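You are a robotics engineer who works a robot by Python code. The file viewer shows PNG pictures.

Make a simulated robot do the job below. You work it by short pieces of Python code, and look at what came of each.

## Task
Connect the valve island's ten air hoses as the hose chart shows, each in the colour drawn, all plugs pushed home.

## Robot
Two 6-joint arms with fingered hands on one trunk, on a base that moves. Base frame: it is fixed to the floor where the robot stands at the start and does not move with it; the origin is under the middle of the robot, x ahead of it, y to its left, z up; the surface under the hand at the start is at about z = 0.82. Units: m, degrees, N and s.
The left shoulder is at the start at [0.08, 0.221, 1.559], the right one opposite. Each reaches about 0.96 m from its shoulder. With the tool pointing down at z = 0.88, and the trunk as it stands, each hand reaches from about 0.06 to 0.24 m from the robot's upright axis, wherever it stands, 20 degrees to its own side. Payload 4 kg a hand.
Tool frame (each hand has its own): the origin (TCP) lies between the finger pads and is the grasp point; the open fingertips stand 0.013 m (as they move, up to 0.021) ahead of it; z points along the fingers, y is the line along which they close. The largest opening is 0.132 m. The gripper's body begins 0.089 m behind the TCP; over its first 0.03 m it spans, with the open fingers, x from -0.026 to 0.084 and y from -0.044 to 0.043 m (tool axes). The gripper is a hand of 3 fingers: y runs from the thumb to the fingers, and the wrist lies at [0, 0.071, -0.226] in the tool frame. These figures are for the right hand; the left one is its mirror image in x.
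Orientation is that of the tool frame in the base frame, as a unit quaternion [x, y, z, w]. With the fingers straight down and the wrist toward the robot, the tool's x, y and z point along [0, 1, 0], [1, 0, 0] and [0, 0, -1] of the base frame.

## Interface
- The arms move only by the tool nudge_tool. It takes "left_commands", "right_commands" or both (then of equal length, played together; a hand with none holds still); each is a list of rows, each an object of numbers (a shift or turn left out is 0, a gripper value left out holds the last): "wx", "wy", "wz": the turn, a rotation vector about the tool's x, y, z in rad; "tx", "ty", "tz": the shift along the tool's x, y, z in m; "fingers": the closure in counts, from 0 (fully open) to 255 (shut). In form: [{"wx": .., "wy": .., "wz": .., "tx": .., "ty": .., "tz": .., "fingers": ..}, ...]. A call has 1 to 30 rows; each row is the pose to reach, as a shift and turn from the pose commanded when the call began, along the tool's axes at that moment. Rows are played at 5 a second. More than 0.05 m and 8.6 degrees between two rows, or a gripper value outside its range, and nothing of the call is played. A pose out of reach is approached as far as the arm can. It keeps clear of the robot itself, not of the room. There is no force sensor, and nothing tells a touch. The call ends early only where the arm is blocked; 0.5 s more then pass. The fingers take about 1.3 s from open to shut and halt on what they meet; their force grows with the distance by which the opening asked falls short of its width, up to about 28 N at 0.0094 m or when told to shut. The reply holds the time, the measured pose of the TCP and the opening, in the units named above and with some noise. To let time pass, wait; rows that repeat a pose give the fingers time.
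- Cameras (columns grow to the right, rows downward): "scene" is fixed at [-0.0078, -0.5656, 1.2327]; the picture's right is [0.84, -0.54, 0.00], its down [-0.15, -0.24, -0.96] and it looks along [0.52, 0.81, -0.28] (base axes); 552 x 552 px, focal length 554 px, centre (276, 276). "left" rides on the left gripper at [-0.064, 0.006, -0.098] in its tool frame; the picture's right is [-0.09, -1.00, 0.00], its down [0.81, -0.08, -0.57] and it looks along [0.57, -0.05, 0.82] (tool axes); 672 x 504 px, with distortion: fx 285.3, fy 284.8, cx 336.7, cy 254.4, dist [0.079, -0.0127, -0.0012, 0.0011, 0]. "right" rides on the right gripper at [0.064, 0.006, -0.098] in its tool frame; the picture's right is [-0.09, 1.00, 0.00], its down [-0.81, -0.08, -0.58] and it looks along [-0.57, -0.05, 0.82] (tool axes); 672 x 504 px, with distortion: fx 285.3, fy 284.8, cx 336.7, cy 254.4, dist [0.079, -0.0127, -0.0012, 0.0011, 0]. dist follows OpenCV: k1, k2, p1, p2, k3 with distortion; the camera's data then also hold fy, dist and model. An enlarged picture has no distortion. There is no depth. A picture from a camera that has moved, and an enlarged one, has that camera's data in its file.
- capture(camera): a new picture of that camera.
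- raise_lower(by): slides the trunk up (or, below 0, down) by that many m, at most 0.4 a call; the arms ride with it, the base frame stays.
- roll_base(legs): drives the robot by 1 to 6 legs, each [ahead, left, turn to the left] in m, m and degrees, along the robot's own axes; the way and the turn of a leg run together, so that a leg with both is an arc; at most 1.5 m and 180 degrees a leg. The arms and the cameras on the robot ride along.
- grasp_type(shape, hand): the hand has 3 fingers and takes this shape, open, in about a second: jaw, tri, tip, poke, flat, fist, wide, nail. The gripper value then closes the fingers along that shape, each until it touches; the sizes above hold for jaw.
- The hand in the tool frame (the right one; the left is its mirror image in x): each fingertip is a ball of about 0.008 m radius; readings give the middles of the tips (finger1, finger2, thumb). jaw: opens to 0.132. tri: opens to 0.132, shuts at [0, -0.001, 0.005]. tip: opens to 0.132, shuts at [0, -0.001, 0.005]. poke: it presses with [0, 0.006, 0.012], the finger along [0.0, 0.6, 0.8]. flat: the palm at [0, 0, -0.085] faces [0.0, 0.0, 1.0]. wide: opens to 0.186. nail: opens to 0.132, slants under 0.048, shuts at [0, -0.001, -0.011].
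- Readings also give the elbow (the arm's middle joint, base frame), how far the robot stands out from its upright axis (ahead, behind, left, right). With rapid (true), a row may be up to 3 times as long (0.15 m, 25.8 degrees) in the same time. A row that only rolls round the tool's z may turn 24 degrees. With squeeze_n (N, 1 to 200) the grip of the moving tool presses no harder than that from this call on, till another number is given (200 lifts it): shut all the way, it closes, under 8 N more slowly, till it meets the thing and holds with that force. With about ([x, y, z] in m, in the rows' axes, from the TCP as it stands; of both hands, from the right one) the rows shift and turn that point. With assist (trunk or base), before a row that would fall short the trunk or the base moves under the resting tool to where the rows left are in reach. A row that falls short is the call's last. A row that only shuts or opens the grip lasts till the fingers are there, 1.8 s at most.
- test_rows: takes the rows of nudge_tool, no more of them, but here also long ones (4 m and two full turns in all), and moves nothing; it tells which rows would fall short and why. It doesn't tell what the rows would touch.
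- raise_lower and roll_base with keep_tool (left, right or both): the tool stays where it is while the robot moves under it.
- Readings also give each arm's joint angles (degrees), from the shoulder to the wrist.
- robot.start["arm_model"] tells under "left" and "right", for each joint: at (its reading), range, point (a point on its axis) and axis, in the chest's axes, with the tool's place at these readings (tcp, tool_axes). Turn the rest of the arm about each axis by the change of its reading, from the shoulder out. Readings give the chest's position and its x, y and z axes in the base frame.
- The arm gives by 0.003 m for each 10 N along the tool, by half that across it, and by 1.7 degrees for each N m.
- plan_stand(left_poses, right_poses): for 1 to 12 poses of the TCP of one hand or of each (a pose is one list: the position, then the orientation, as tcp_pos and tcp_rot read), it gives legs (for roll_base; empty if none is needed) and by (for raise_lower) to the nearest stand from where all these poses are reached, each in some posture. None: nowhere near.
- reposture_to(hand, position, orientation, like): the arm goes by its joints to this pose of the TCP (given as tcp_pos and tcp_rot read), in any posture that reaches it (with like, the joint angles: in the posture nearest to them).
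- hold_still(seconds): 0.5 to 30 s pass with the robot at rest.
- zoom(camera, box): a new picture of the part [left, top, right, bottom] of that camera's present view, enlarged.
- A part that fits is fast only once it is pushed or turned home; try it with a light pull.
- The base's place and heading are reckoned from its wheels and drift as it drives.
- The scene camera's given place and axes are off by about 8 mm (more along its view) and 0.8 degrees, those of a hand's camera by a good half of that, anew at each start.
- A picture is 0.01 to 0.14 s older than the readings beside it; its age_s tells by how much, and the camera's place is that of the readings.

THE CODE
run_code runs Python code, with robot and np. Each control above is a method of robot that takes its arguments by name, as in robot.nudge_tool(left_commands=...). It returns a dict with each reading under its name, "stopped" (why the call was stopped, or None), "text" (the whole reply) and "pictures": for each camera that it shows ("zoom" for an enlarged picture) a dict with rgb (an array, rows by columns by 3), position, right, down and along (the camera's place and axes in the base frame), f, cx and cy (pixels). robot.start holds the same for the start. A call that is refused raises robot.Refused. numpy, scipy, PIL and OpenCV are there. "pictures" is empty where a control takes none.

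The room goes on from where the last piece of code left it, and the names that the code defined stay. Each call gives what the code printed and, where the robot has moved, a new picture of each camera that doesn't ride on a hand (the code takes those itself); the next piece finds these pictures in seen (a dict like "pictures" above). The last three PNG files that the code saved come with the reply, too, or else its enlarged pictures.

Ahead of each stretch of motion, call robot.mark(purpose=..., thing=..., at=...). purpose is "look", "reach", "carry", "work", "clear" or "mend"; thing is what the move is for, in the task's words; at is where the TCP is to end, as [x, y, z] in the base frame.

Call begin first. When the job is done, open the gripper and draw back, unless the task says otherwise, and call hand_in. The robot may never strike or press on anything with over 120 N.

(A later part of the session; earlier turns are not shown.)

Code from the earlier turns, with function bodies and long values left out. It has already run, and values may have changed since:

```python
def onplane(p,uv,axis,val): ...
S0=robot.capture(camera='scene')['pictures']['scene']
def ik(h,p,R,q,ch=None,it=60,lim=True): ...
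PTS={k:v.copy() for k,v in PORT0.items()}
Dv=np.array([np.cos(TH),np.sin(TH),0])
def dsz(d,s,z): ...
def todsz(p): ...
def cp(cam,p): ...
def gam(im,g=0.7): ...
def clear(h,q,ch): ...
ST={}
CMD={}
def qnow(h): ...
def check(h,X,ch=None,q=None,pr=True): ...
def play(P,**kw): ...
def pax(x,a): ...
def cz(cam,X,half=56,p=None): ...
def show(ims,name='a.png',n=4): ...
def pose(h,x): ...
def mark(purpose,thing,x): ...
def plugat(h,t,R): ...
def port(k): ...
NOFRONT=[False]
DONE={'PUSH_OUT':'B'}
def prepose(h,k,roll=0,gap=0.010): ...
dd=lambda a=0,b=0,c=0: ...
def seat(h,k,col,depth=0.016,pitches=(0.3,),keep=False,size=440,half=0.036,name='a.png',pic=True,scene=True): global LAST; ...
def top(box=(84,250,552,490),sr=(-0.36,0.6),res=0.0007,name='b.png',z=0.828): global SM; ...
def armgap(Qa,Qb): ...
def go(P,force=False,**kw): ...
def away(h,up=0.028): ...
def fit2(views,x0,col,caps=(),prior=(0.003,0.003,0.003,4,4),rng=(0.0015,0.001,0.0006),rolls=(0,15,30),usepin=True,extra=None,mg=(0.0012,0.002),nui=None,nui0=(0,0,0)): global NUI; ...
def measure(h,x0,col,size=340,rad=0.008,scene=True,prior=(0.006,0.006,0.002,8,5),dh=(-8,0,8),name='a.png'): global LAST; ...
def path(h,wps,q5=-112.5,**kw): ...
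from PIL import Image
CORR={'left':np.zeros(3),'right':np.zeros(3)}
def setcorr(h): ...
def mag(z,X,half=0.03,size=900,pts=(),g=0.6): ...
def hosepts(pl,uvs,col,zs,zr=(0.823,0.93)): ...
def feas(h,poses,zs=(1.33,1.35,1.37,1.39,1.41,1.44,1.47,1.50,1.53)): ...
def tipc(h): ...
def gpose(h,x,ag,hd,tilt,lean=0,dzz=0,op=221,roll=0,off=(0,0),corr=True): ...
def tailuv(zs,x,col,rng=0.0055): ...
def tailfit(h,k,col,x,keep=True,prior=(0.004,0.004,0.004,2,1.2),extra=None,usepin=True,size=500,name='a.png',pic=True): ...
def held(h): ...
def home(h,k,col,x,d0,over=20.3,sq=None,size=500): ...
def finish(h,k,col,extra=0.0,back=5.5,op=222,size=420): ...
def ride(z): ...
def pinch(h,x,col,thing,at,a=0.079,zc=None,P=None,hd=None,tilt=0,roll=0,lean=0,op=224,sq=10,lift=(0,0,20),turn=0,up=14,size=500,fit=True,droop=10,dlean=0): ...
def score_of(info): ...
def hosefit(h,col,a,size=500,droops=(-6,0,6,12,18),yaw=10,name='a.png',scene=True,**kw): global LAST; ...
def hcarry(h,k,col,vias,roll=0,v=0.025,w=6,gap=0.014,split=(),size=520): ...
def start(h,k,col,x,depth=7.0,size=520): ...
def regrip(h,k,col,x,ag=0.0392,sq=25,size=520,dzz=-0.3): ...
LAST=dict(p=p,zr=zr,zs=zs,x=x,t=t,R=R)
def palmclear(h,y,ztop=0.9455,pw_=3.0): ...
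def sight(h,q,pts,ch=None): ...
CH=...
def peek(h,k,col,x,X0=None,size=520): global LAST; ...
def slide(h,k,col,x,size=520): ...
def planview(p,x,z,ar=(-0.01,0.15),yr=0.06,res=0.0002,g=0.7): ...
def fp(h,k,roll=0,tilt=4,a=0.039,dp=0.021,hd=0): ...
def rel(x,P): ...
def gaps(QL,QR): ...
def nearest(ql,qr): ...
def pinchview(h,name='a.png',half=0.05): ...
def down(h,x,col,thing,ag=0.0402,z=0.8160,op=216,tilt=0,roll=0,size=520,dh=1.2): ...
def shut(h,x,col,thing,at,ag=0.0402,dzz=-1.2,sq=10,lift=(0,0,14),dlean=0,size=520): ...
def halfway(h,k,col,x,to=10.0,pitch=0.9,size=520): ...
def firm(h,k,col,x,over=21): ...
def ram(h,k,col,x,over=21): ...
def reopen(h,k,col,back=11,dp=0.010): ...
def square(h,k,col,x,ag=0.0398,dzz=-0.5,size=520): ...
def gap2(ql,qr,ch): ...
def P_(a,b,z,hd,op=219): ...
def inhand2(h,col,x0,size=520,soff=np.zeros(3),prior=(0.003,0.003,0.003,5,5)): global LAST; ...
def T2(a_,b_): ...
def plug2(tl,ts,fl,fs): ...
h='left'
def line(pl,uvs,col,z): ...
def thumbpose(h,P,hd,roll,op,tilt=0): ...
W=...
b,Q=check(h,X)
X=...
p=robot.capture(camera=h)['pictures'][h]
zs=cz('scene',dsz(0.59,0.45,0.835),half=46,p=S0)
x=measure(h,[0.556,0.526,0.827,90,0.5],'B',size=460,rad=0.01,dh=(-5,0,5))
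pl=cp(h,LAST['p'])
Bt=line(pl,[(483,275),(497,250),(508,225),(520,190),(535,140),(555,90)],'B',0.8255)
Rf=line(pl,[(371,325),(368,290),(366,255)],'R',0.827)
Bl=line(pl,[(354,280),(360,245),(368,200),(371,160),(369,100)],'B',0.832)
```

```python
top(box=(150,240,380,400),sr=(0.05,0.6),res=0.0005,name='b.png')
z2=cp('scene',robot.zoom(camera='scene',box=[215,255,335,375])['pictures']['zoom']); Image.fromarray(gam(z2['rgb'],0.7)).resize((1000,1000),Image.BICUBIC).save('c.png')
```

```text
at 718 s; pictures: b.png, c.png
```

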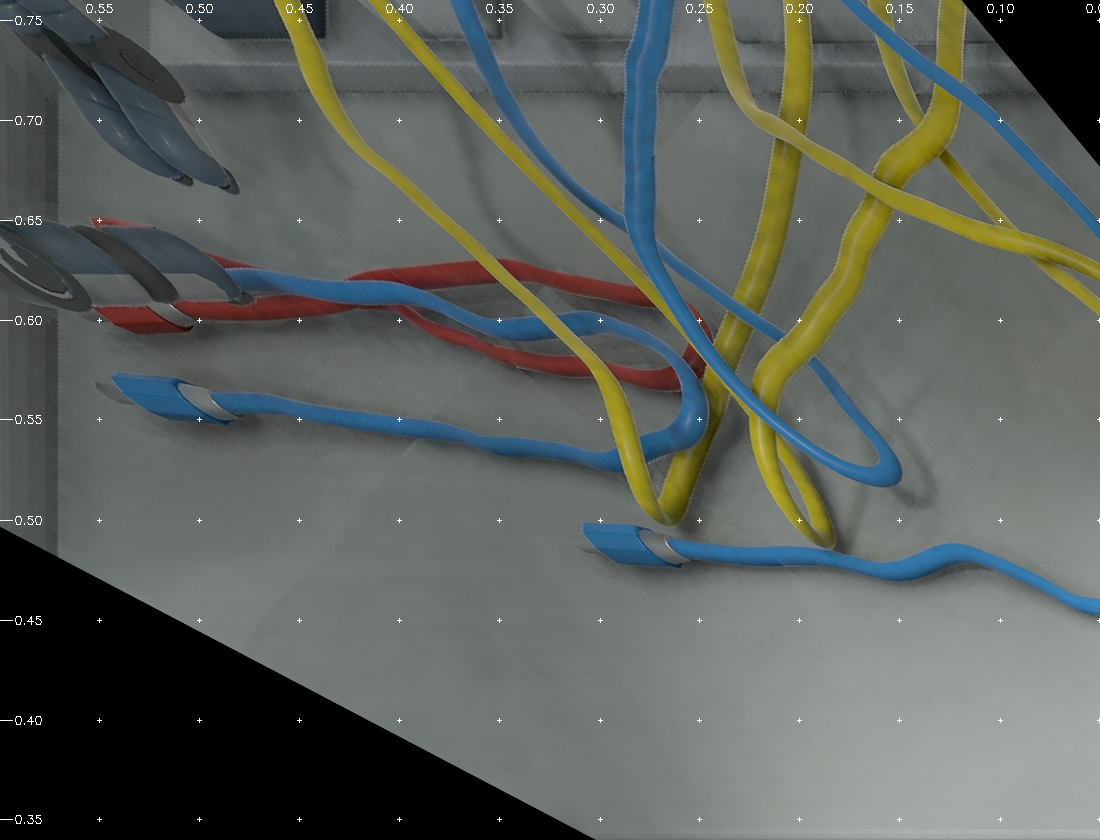

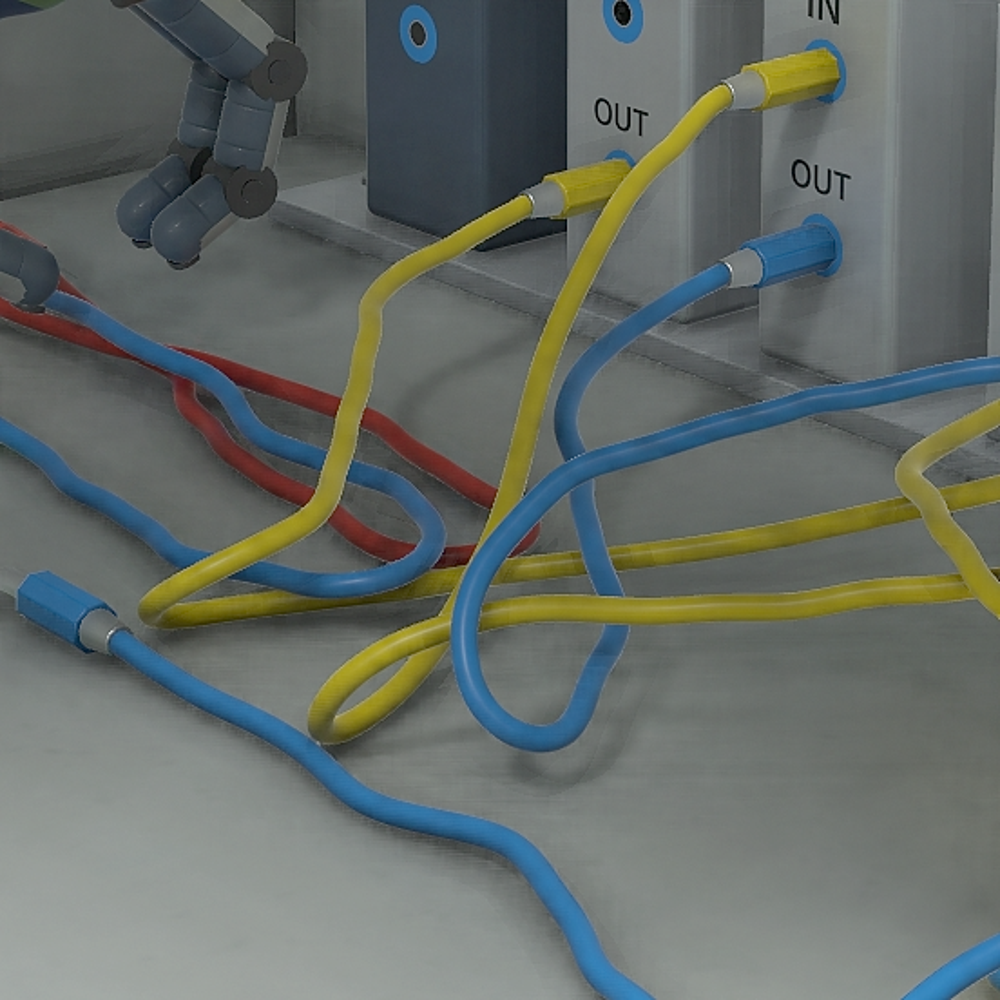

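```python
x[1]+=0.003
x=pinch(h,x,'B','blue hose',prepose(h,'2A',25),P=[0.558,0.466,0.8285],hd=84,roll=-3,op=222,lift=(-5,2,24),dlean=7,size=500,droop=10,up=17)
p=robot.capture(camera=h)['pictures'][h]; Image.fromarray(gam(p['rgb'],0.7)).save('b.png')
```

```text
left 8 rows; unreachable [] margin 1@3 clear 0.075@4 q end [  15.   30.   46.  -13. -110.  -22.] max dq 3.0
pressed [-0.8 -1.9  1.6] [[-0.0115, 0.0076, -0.0101], [0.0118, 0.0062, -0.0101], [0.0006, -0.01, -0.012]]
left 4 rows; unreachable [] margin 2@3 clear 0.073@3 q end [  16.   22.   64.  -13. -113.  -24.] max dq 8.0
[[-0.0115, 0.0076, -0.0101], [0.0118, 0.0062, -0.0101], [0.0006, -0.01, -0.012]]
lp10/17 lb58/72 lf25/26 lh10/11 sp0/1 sd [0.2 0.9 0.6 0.3 0.4] [ 0.5401  0.5432  0.8429 99.6936 -2.7725  4.3702]
in hand: tip [ 74.8 -22.4  -7.4] dir [ 0.96  -0.28   0.016]
at 722 s; pictures: scene, a.png, b.png
```

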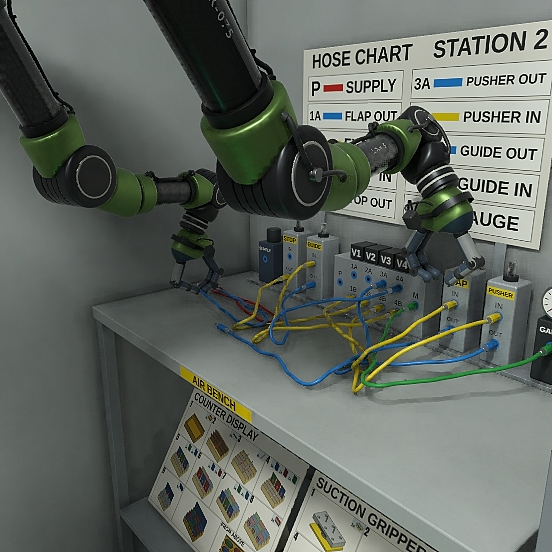

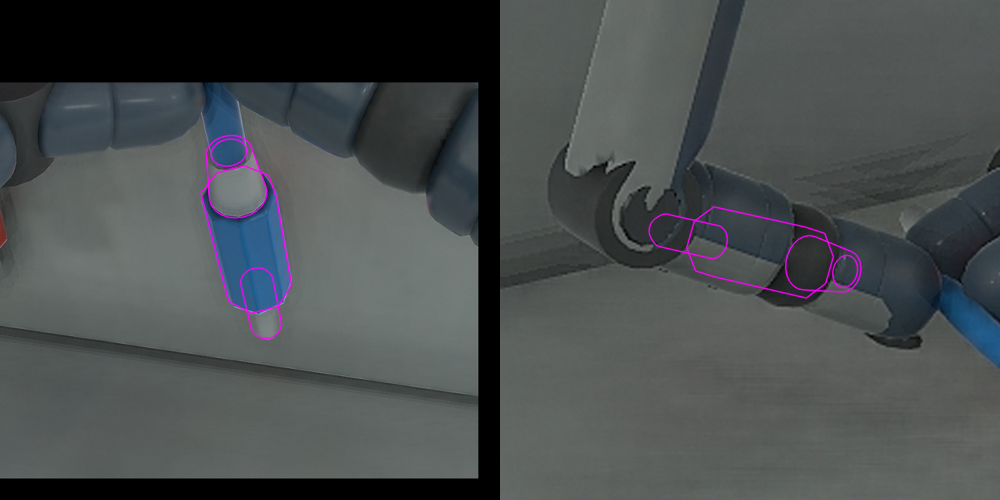

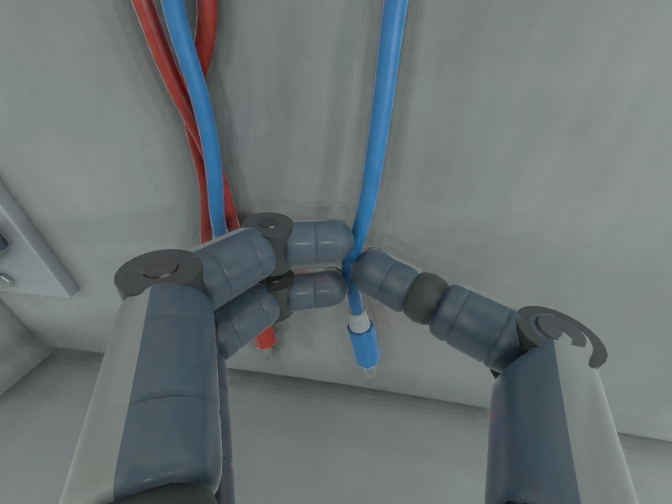

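```python
X=path(h,[[0.52,0.482,0.885,84,8,-3,255,0],[0.475,0.485,0.95,80,18,-3,255,0],[0.455,0.47,1.0,72,22,-3,255,0]],v=0.022,w=7); b,Q=check(h,X)
for y,q in zip(X,Q):
    xp=plugat(h,*pose(h,y)); print(y[[0,1,2,3,4,7]].round(3),'tip',xp[:3].round(3),'hd %.0f pitch %.0f'%(xp[3],xp[4]),q.round(0),round(clear(h,q,CH),3))
assert not b and max(plugat(h,*pose(h,y))[1] for y in X)<0.585 and min(clear(h,q,CH) for q in Q)>0.02
go({h:X}); print(ST[h+'_fingertips'])
z2=cp('scene',robot.zoom(camera='scene',box=[130,190,330,390])['pictures']['zoom']); Image.fromarray(gam(z2['rgb'],0.7)).resize((1000,1000),Image.BICUBIC).save('c.png')
```

```text
left 11 rows; unreachable [] margin 2@2 clear 0.074@0 q end [  10.  -10.  125.  -31. -112.  -26.] max dq 9.0
[ 0.552  0.471  0.843 84.     0.662  9.957] tip [0.536 0.547 0.848] hd 100 pitch -3 [  17.   19.   70.  -12. -113.  -24.] 0.074
[ 0.541  0.475  0.856 84.     3.084 13.612] tip [0.525 0.552 0.863] hd 100 pitch -1 [  17.   14.   79.  -13. -112.  -24.] 0.079
[ 0.529  0.48   0.873 84.     6.02  16.292] tip [0.51  0.556 0.882] hd 101 pitch 1 [  17.   10.   87.  -15. -113.  -24.] 0.086
[ 0.516  0.482  0.891 83.952  8.922 19.298] tip [0.496 0.557 0.902] hd 102 pitch 3 [  17.    5.   94.  -17. -112.  -23.] 0.095
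[ 0.503  0.484  0.908 83.328 11.873 21.195] tip [0.482 0.558 0.923] hd 103 pitch 6 [  16.    2.  101.  -19. -113.  -22.] 0.106
[ 0.49   0.485  0.925 82.144 14.729 22.685] tip [0.469 0.558 0.943] hd 103 pitch 8 [  16.   -1.  106.  -21. -113.  -22.] 0.111
[ 0.479  0.485  0.943 80.589 17.256 24.026] tip [0.457 0.557 0.965] hd 103 pitch 11 [  15.   -4.  112.  -24. -113.  -22.] 0.114
[ 0.469  0.484  0.963 78.544 19.254 25.211] tip [0.448 0.555 0.987] hd 102 pitch 13 [  14.   -6.  117.  -26. -112.  -23.] 0.118
[ 0.461  0.478  0.982 75.448 20.852 26.031] tip [0.442 0.549 1.009] hd 100 pitch 15 [  12.   -9.  121.  -29. -112.  -25.] 0.126
[ 0.457  0.472  0.994 73.119 21.675 26.393] tip [0.44  0.543 1.023] hd 99 pitch 17 [  10.  -10.  124.  -31. -112.  -26.] 0.131
[ 0.455  0.47   1.    72.    22.    26.502] tip [0.439 0.541 1.03 ] hd 98 pitch 18 [  10.  -10.  125.  -31. -112.  -26.] 0.133
left 11 rows; unreachable [] margin 2@2 clear 0.074@0 q end [  10.  -10.  125.  -31. -112.  -26.] max dq 9.0
[[-0.0115, 0.0076, -0.0101], [0.0118, 0.0062, -0.0101], [0.0006, -0.01, -0.012]]
at 725 s; pictures: scene, c.png
```

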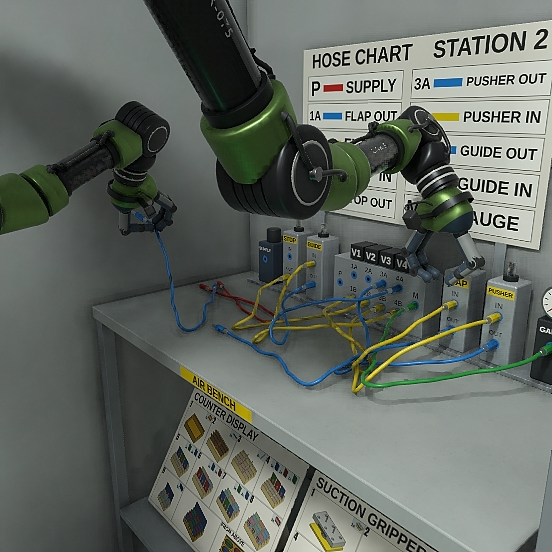

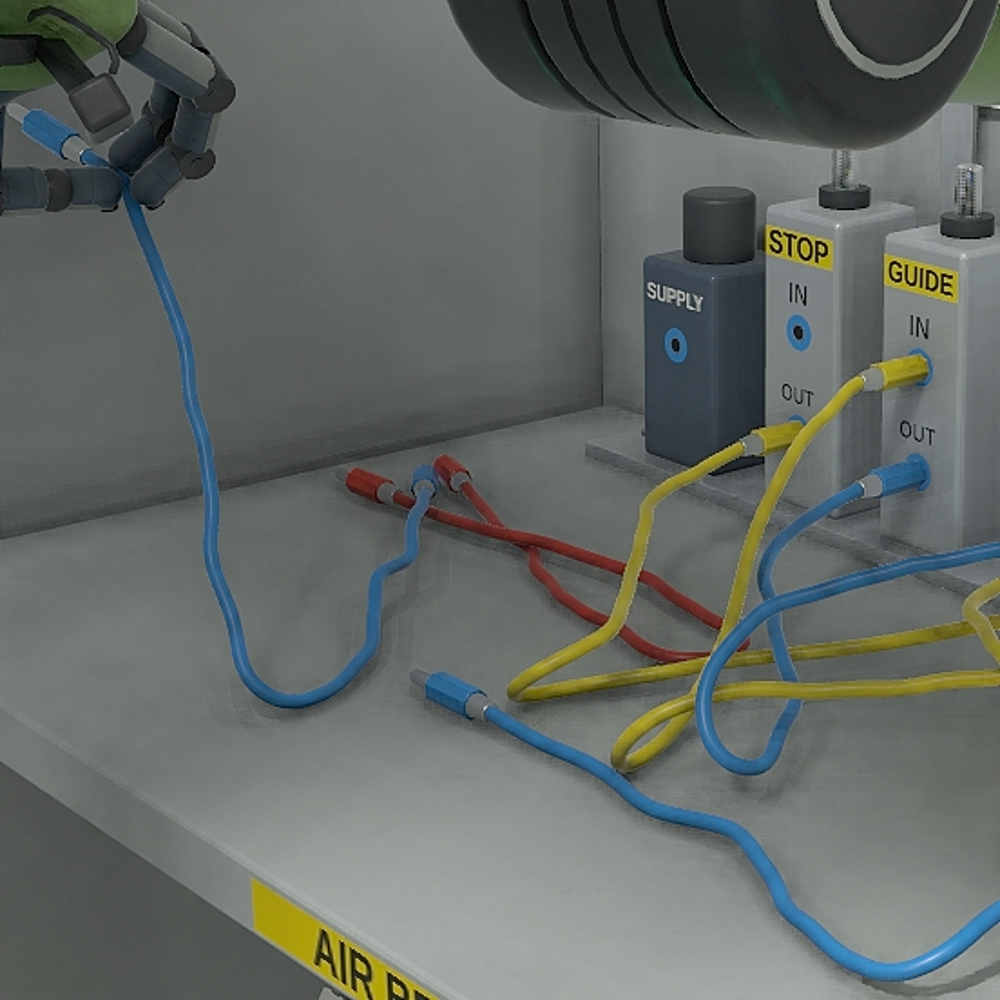

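```python
X=path(h,[[0.445,0.36,1.035,52,20,-8,255,0],[0.445,0.24,1.04,32,18,-14,255,0],[0.47,0.15,1.03,12,14,-20,255,0]],v=0.03,w=7); b,Q=check(h,X); print(gaps(Q,qnow('right')[None])); print(Q[:,2].round(0),X[:,7].round(0))
go({h:X}); print(ST[h+'_fingertips'])
z2=cp('scene',robot.zoom(camera='scene',box=[150,210,350,410])['pictures']['zoom']); Image.fromarray(gam(z2['rgb'],0.7)).resize((1000,1000),Image.BICUBIC).save('c.png'); top(box=(150,240,380,400),sr=(0.05,0.6),res=0.0006,name='b.png')
```

```text
left 14 rows; unreachable [] margin 2@9 clear 0.138@0 q end [ -32.   -5.  126.  -33. -112.  -56.] max dq 6.0
[0.29 0.28 0.26 0.23 0.21 0.19 0.17 0.15 0.13 0.12 0.11 0.1  0.1  0.1 ]
[127. 129. 132. 134. 135. 135. 135. 135. 134. 133. 131. 129. 127. 126.] [29. 27. 26. 25. 24. 23. 23. 22. 21. 19. 17. 14. 13. 12.]
left 14 rows; unreachable [] margin 2@9 clear 0.138@0 q end [ -32.   -5.  126.  -33. -112.  -56.] max dq 6.0
[[-0.0115, 0.0076, -0.0101], [0.0118, 0.0062, -0.0101], [-0.0001, -0.0086, -0.012]]
at 729 s; pictures: scene, c.png, b.png
```

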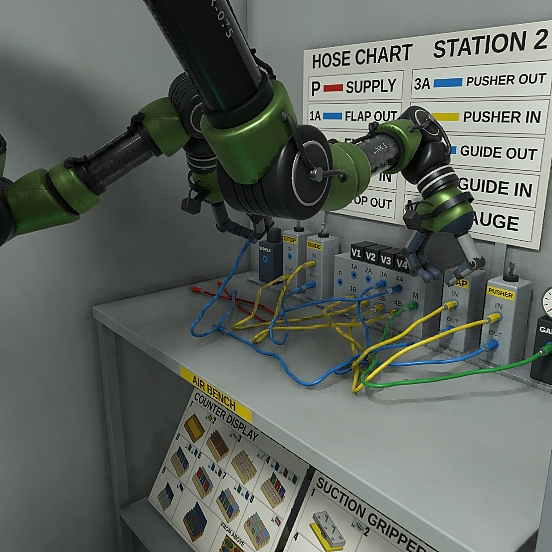

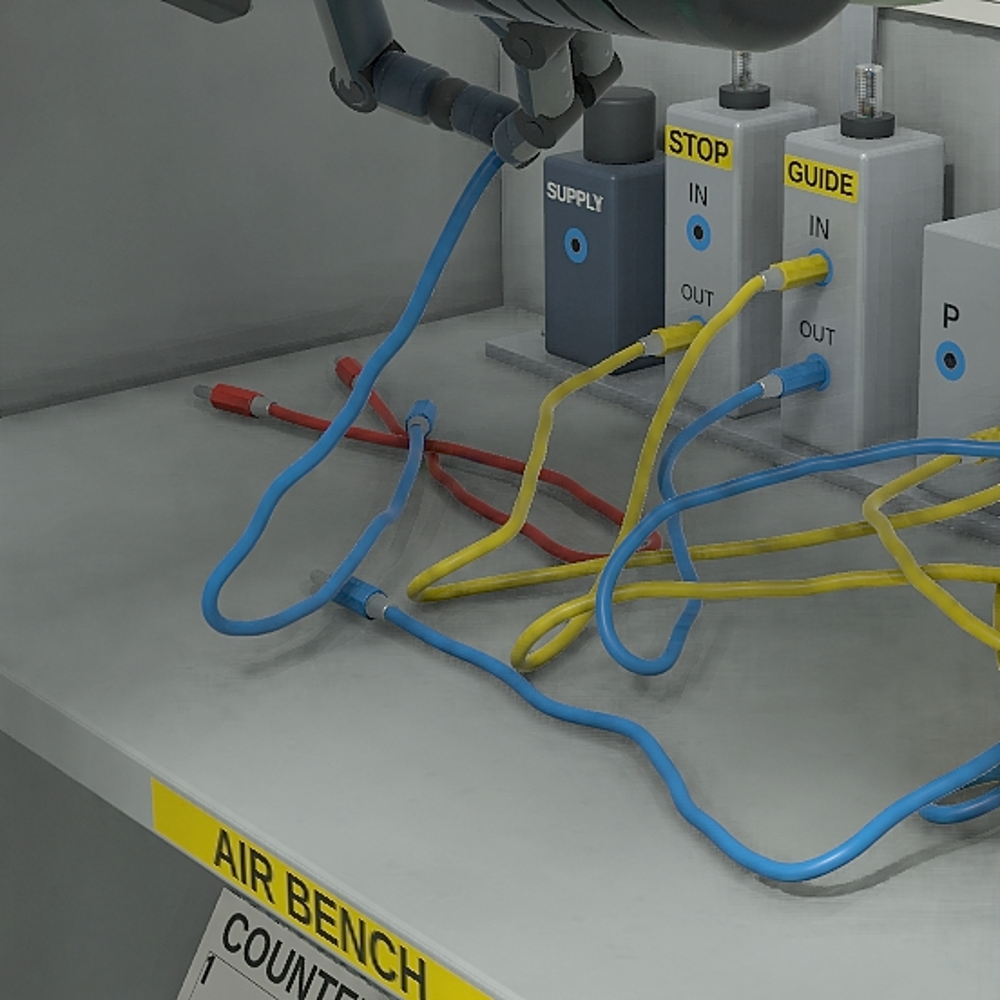

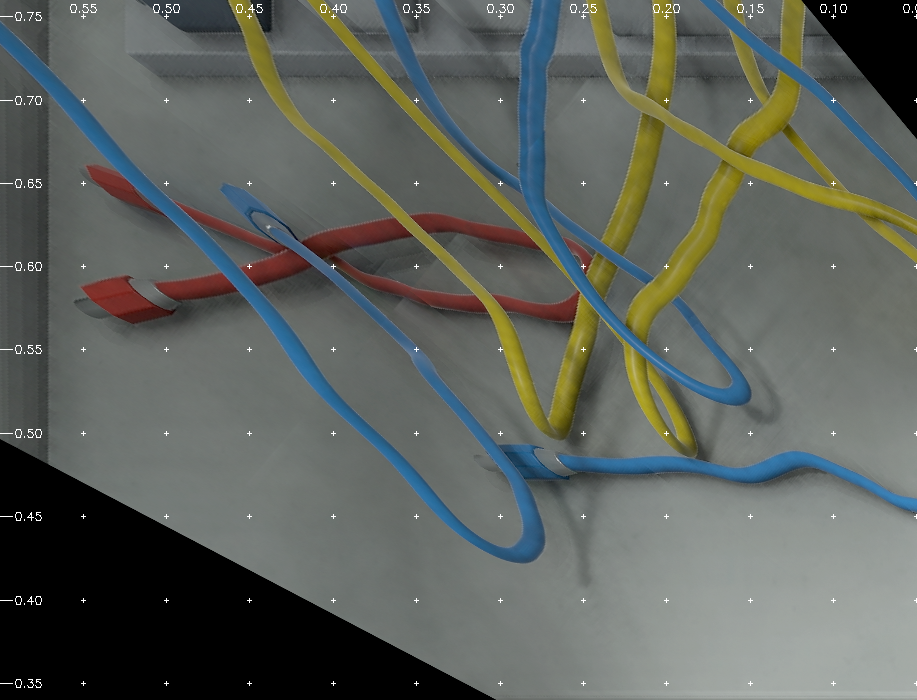

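```python
k='2A'; col='B'
x=hosefit(h,col,0.079,size=400,droop=10,scene=False) if False else None
LAST['p']=robot.capture(camera=h)['pictures'][h]
pre=prepose(h,k,25,0.014); print(pre.round(3)); feas(h,[pre,fp(h,k,-25)],zs=(1.45,1.47))
mark('carry','blue hose',pre)
x=hcarry(h,k,col,[[0.53,0.14,1.0,-2,12,-23,255,0],[0.60,0.125,0.95,-12,8,-25,255,0]],roll=25)
top(box=(150,240,380,400),sr=(0.05,0.6),res=0.0006,name='b.png')
```

```text
[  0.641   0.128   0.907 -14.299   8.267 -25.    255.      0.   ]
1.45  71/  -90 |  40/  -85
1.47  68/  -87 |  33/  -80
pre [  0.641   0.128   0.907 -14.299   8.267 -25.    255.      0.   ]
left 12 rows; unreachable [] margin 2@2 clear 0.107@11 q end [-16.  26.  68. -15. -87. -87.] max dq 6.0
arm gap 0.057
[[-0.0111, 0.006, -0.01], [0.0118, 0.0062, -0.0101], [-0.0001, -0.0086, -0.012]]
ring 78 [-0.7 -1.5 -0.5] lp18/18 lb65/77 lf26/26 lh11/12 sp3/23 sb30/42 sd [0.2 0.1 0.1 0.2 0.2] 
 tip-port [-16.3   2.9   0.9] hd,pitch,roll [ 1.9  1.3 -7.4] | vs model [-0.6  4.1  1.7  1.8  1. ] | tool-cmd [-1.7 -1.3 -0.3] [ 0.06 -0.13  0.16] lean -3.2
at 732 s; pictures: scene, a.png, b.png
```

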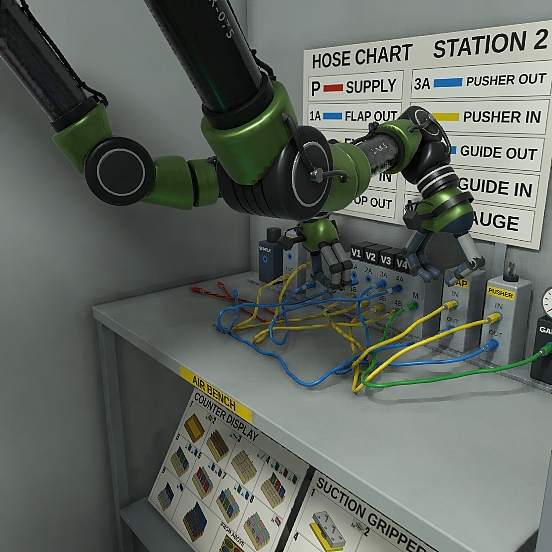

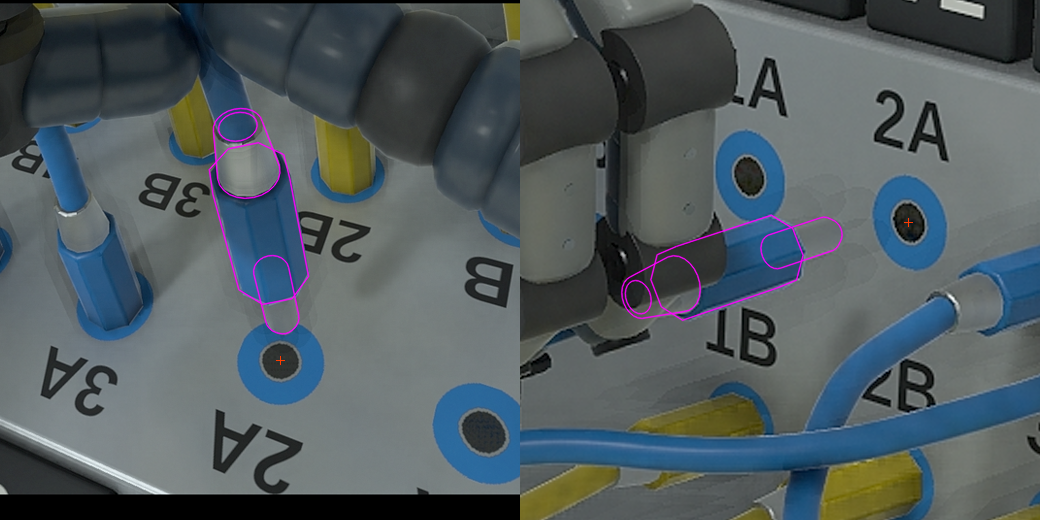

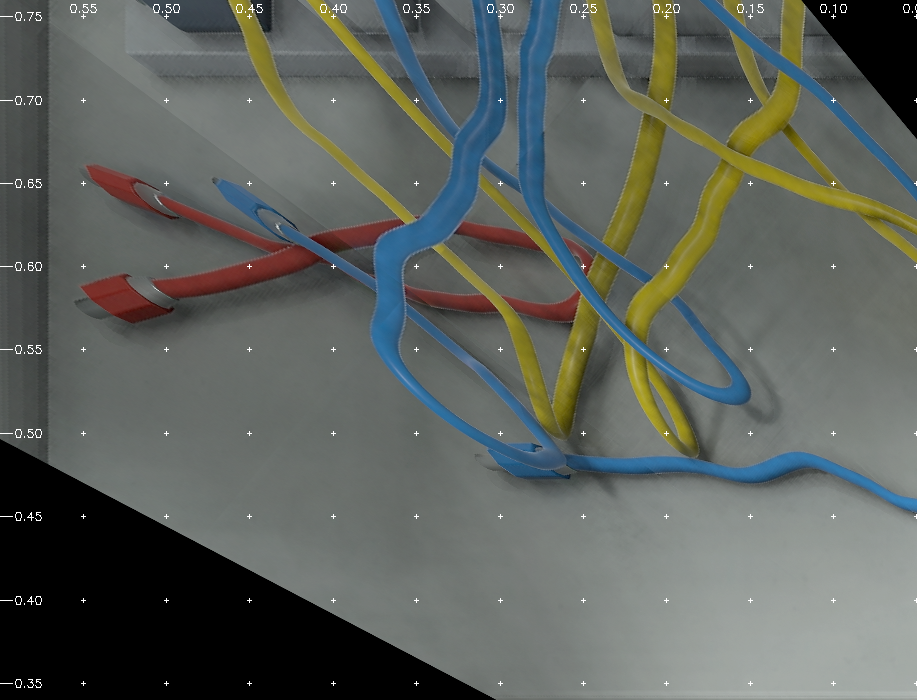

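```python
q,e=ik(h,*pose(h,fp(h,k,-25)),qnow(h)); print('gap at the end',armgap(q[None],qnow('right')[None]))
x=start(h,k,col,x,depth=7.5)
```

```text
gap at the end 0.05681438218179824
left 6 rows; unreachable [] margin 29@0 clear 0.080@5 q end [-15.  31.  60. -15. -83. -89.] max dq 2.0
[[-0.0111, 0.006, -0.01], [0.0118, 0.0062, -0.0101], [-0.0001, -0.0086, -0.012]]
ring 66 [-0.8 -2.6  0.3] lb58/77 lf25/26 lh9/12 sb26/36 sd [0.2 0.2 0.2 0.3 0.4] 
 tip-port [ 4.  -0.3  0.1] hd,pitch,roll [-0.6  1.4 37.3] | vs model [-2.4  0.6  1.7 -0.5  0.8] | tool-cmd [-2.8 -2.  -1.5] [-0.03 -0.32  0.02] lean -3.0
at 733 s; pictures: scene, a.png
```

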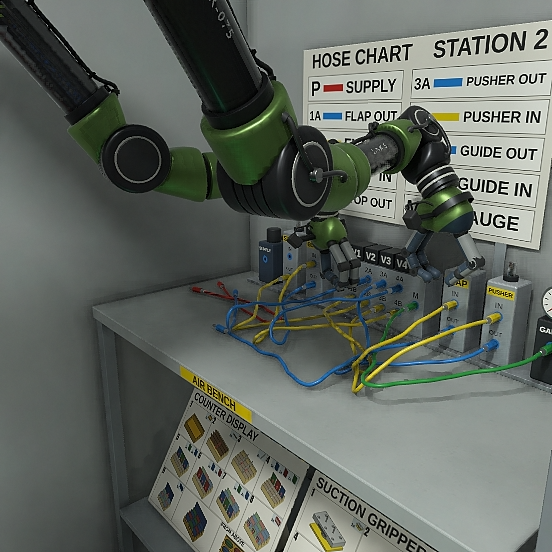

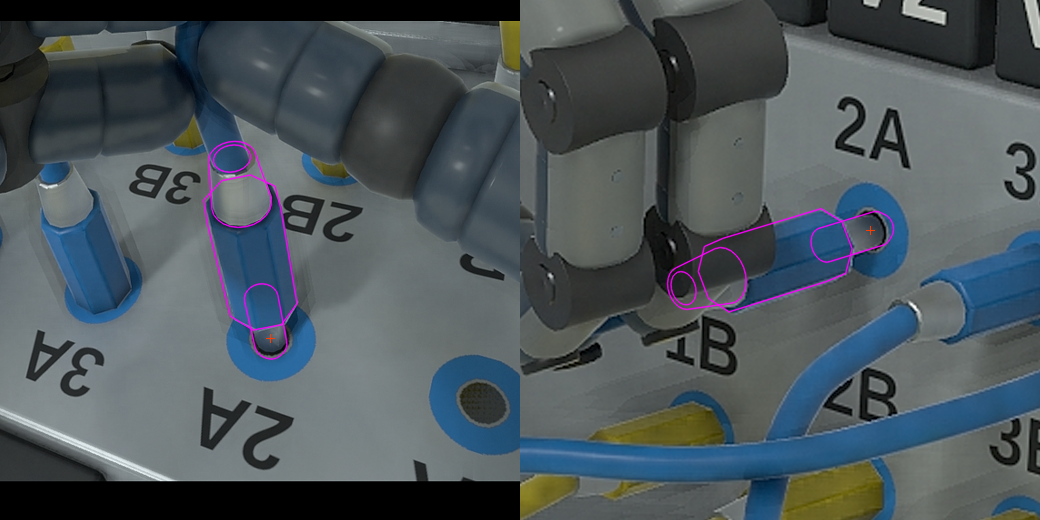

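```python
c0=CMD[h].copy(); play({h:np.array([c0+dd(1.8)])}); LAST['t']=LAST['t']+dsz(0.0018,0,0)
x=slide(h,k,col,x)
```

```text
left 5 rows; unreachable [] margin 31@3 clear 0.053@4 q end [-15.  38.  48. -17. -83. -72.] max dq 7.0
arm gap 0.052
[[-0.0112, 0.0156, -0.0109], [0.012, 0.0158, -0.0104], [0.0, -0.0174, -0.0117]]
ring 63 [-1.  -2.5 -0.5] lb61/71 lf21/21 lh9/10 sh0/1 sd [0.5 0.2 0.2 0.4 0.6] 
 DEPTH 8.2 [-0.1  0.2] hd,pitch [0.7 3.2] | tool-cmd [-2.  -1.5 -0. ] [-0.25 -0.08  0.01] lean -3.6
tips [[53.7, -14.4, 5.9], [30.5, -15.2, 7.5], [41.0, 15.6, -6.3]]
at 736 s; pictures: scene, a.png
```

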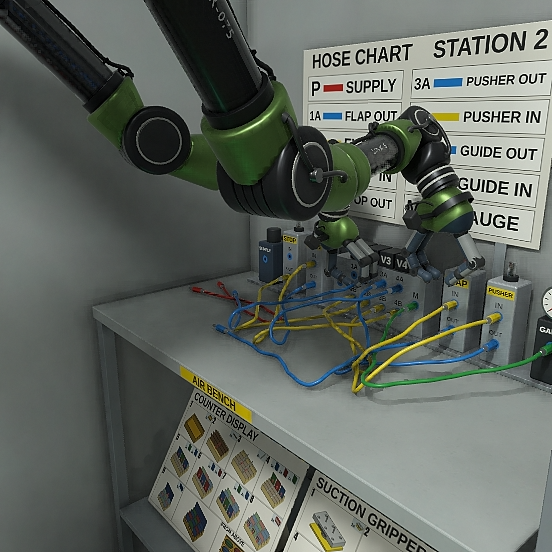

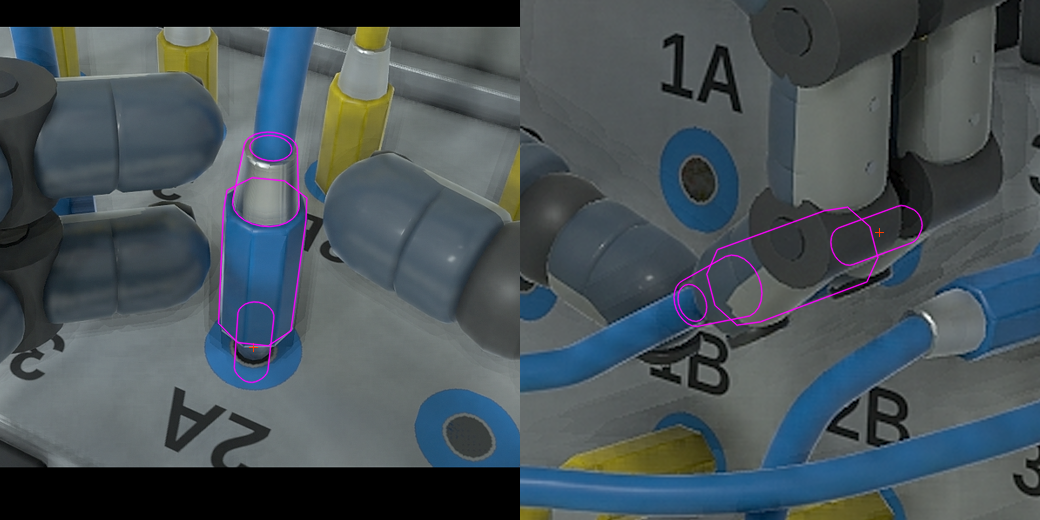

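```python
x=square(h,k,col,x)
```

```text
left 2 rows; unreachable [] margin 31@0 clear 0.034@0 q end [-15.  42.  41. -16. -83. -75.] max dq 0.0
arm gap 0.056
adj [ 1.1 -0.6  0.6] [-2. -4.] [[-0.0117, 0.0098, -0.012], [0.0113, 0.0122, -0.0112], [0.0001, -0.0111, -0.0135]]
ring 65 [-0.7 -2.3 -0. ] lb36/51 lf11/13 lh6/7 sd [0.5 0.3 0.3 0.5 0.7] 
 DEPTH 9.0 [ 0.  -0.2] hd,pitch [0.6 0.5] | tool-cmd [-0.3 -1.9 -1.3] [ 0.04 -0.29 -0.01] lean -4.0
[ 38.9  -3.1 -12.1] [ 0.997 -0.064  0.032]
at 738 s; pictures: scene, a.png
```

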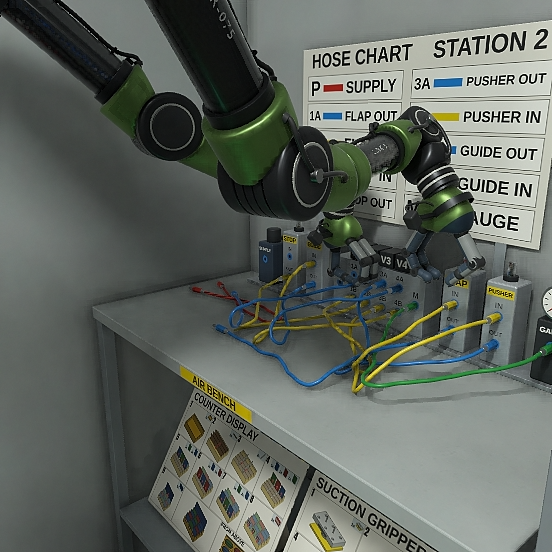

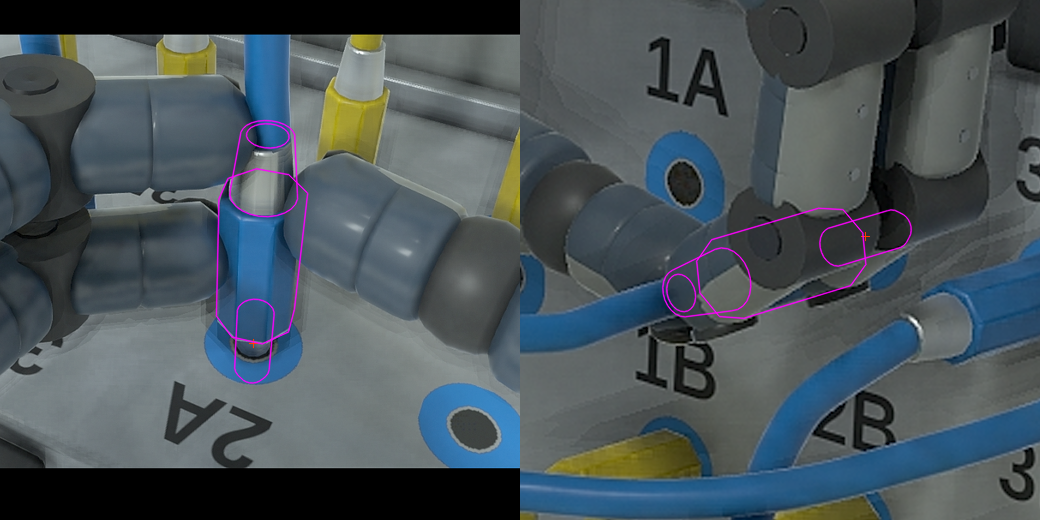

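```python
print(palmclear(h,CMD[h]+dd(8),ztop=0.975))
x=ram(h,k,col,x,over=20.5)
```

```text
(0.0049, array([ 0.02 , -0.029, -0.094]), array([0.73 , 0.194, 0.978]))
left 6 rows; unreachable [] margin 23@5 clear 0.020@5 q end [-15.  46.  33. -16. -80. -75.] max dq 2.0
arm gap 0.056
[[-0.012, 0.0113, -0.0112], [0.0113, 0.0122, -0.0112], [0.0001, -0.0111, -0.0135]]
ring 64 [-0.7 -2.4  0.2] lb17/22 lf12/16 lh2/11 sd [0.8 0.3 0.4 0.7 1.4] 
 DEPTH 14.5 [-0.2 -0. ] hd,pitch [-0.3  0.2] | tool-cmd [-5.3 -1.9 -1.9] [ 0.1  -0.23  0.13] lean -2.5
at 739 s; pictures: scene, a.png
```

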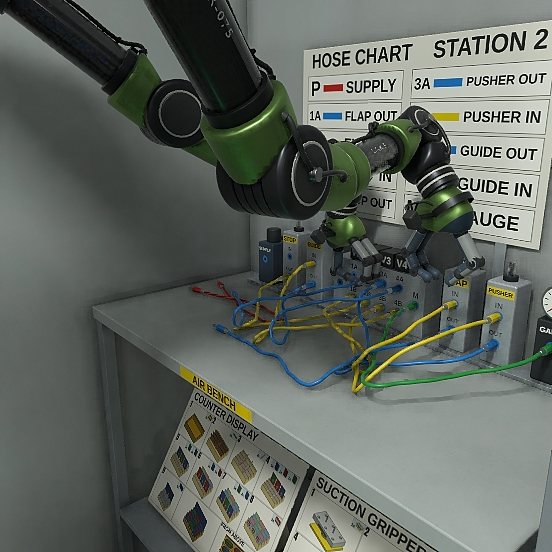

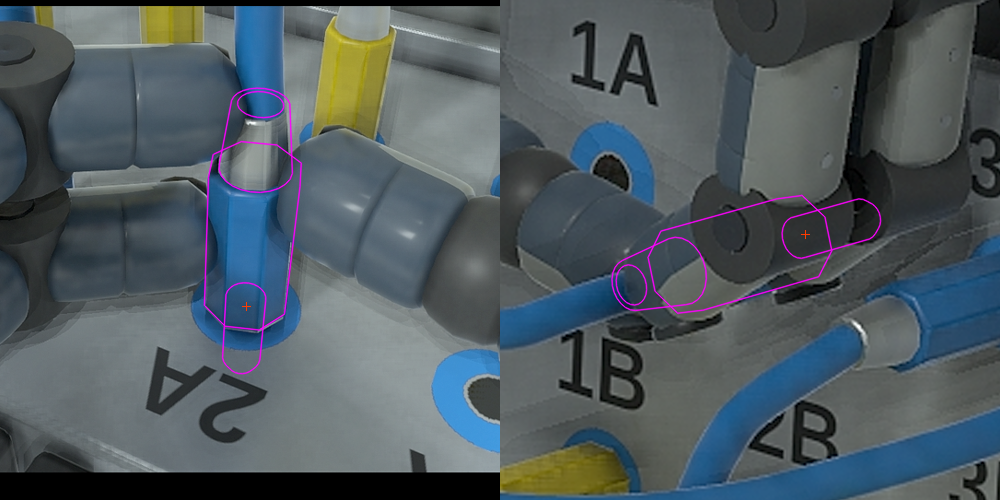

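```python
c=CMD[h].copy(); play({h:np.array([c+dd(1.5,0,-0.3)])}); x=seat(h,k,col,0.016,pitches=(0.3,-1),pic=False)
play({h:np.array([c+dd(-2.5,0,-0.5),c+dd(-6,0,-0.6)])}); x=seat(h,k,col,0.016,pitches=(0.3,-1),size=500)
```

```text
ring 63 [-0.6 -2.4  0.3] lb17/30 lf12/17 lh8/11 sd [0.8 0.4 0.4 0.7 1.3] 
 DEPTH 14.9 [-0.2 -0. ] hd,pitch [-0.5  0.6] | tool-cmd [-6.4 -1.8 -1.9] [ 0.08 -0.19  0.12] lean -2.1
ring 64 [-1.7 -2.4 -1. ] lb17/29 lf7/16 lh7/9 sd [0.8 0.4 0.4 0.7 1.3] 
 DEPTH 14.9 [-0.2 -0.3] hd,pitch [-0.8 -0.7] | tool-cmd [ 0.7 -1.6 -1.1] [0.06 0.11 0.05] lean -4.2
at 741 s; pictures: scene, a.png
```

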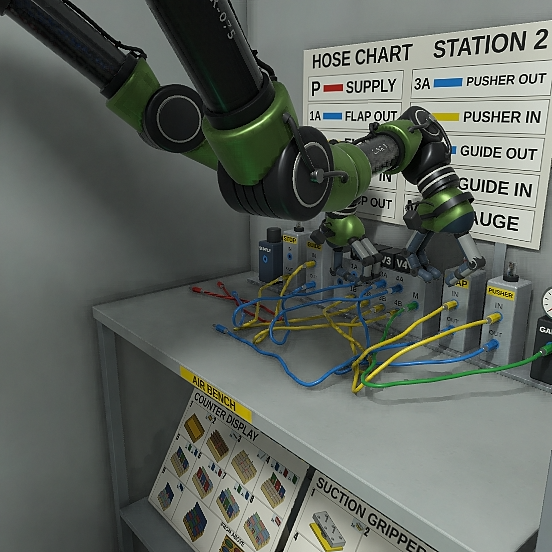

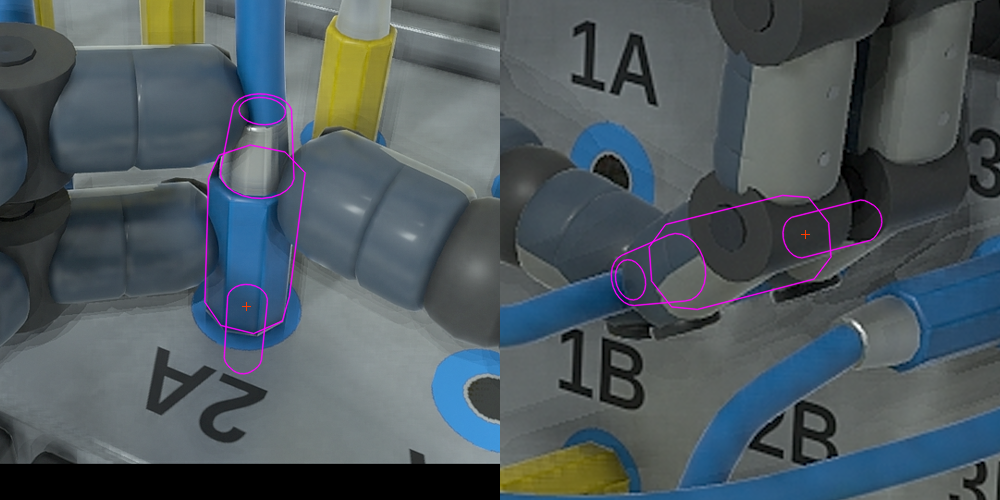

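```python
r1=CMD[h]+dd(0.8); r1[6]=222; mark('clear','blue hose plug',r1+dd(-10,0,40)); CMDs=CMD[h].copy(); CMD[h]=r1.copy(); y=away(h,0.034); CMD[h]=CMDs; y[0]-=0.006
go({h:np.array([r1,r1+0.4*(y-r1),y])})
x=seat(h,k,col,0.016,pitches=(1,-1),size=520,half=0.03); DONE[k]=col
z2=cp('scene',robot.zoom(camera='scene',box=[170,255,290,375])['pictures']['zoom']); Image.fromarray(gam(z2['rgb'],0.7)).resize((1000,1000),Image.BICUBIC).save('c.png')
```

```text
left 3 rows; unreachable [] margin 25@0 clear 0.025@0 q end [-14.  37.  54. -16. -89. -78.] max dq 10.0
arm gap 0.057
ring 64 [-1.6 -2.9 -0.4] lb47/50 lf20/21 lh10/10 sb36/37 sf18/22 sh6/10 sd [0.1 0.2 0.3 0.3 0.4] 
 DEPTH 15.4 [-0.4 -0.2] hd,pitch [0.2 0.3] | tool-cmd [-2.3 -3.5 -0.7] [ 0.18 -0.14 -0.04] lean -3.7
at 742 s; pictures: scene, a.png, c.png
```

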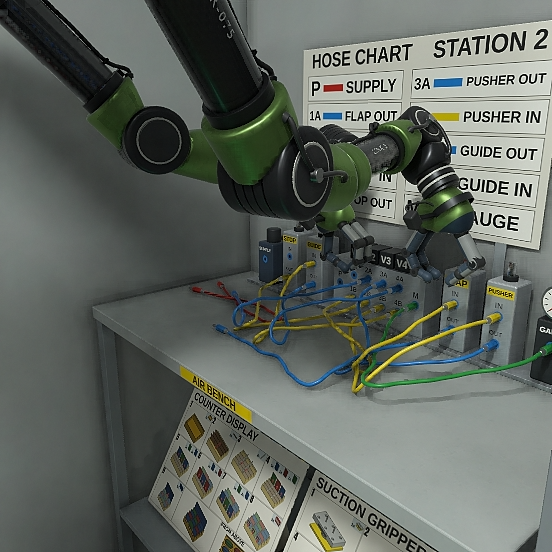

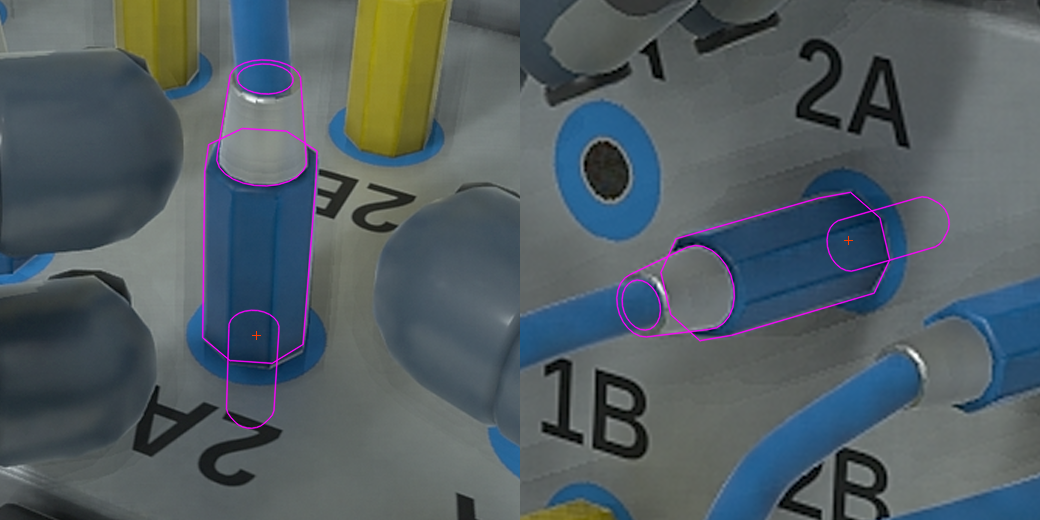

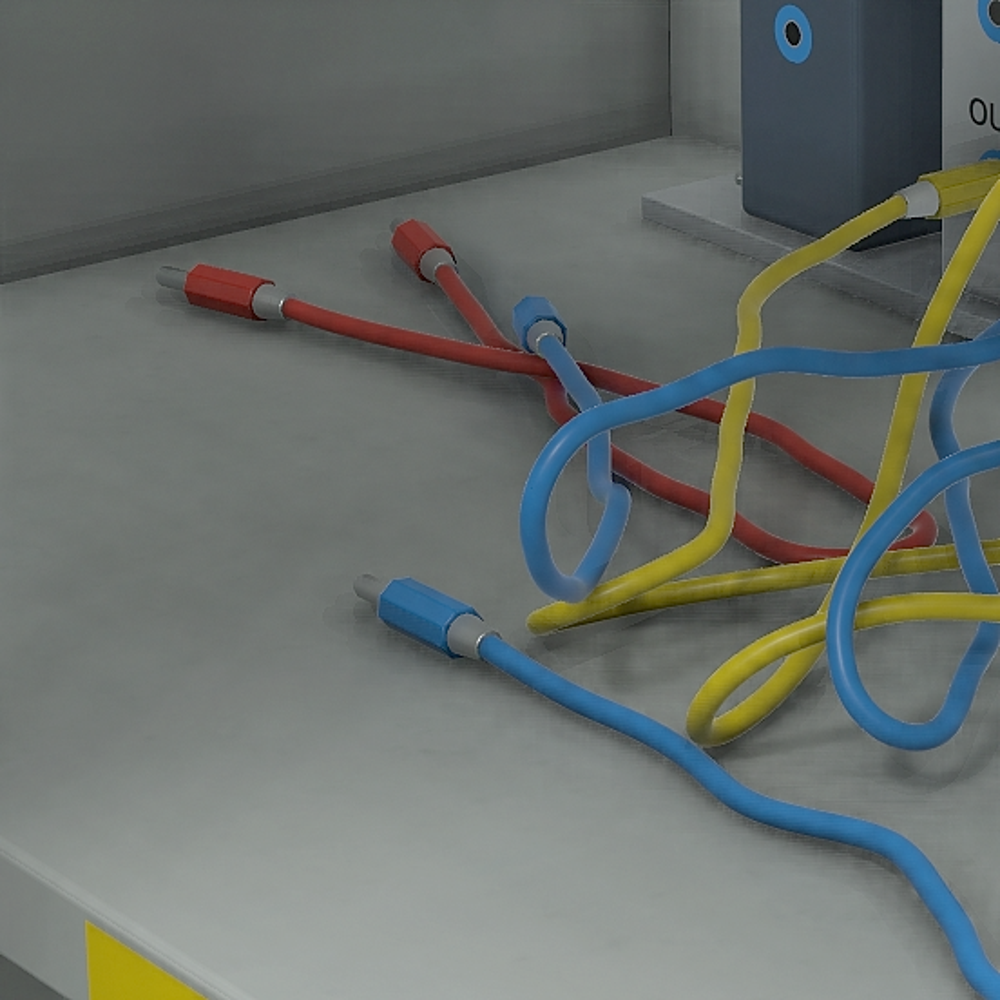

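```python
def scenedepth(k,col,pic=False):
    P=port(k); zs=cz('scene',PTS[k]-0.012*Dv,half=46,p=S0); best=None
    ex=lambda y:(pax(y,y[0]-P[0]-0.002)[1:]-P[1:]-[0,-0.0001])/0.0002
    NOFRONT[0]=(col=='B')
    try:
        for pt in (0.5,-1):
            x,info=fit2([zs],np.r_[P+[0.016,0,0],0,pt],col,[],prior=(0.004,0.003,0.003,0.7,1.5),extra=ex,usepin=False,rolls=(22.5,0),rng=(0.002,0.001,0.0006))
            if best is None or score_of(info)>best[0]: best=(score_of(info),x,info)
    finally: NOFRONT[0]=False
    _,x,info=best; print(k,'depth %.1f'%((x[0]-P[0])*1000),x[3:5].round(1),info)
    return x,zs
ims=[]
for k_ in ('2A','3A','4A'):
    x_,zs_=scenedepth(k_,'B'); ims.append(mag(zs_,PTS[k_]-0.014*Dv,0.024,460))
show(ims,'a.png')
```

```text
2A depth 15.7 [0.3 0.6] sb36/37 sf18/22 sh6/10 sd [0.5 0.2 0.2 0.6 0.5]
3A depth 16.3 [0.1 0.5] sb36/38 sf19/23 sh8/10 sd [0.5 0.3 0.3 0.6 0.5]
4A depth 15.4 [-0.1 -0.6] sb32/38 sf20/23 sh9/10 sd [0.6 0.2 0.2 0.6 0.5]
at 742 s; pictures: a.png
```

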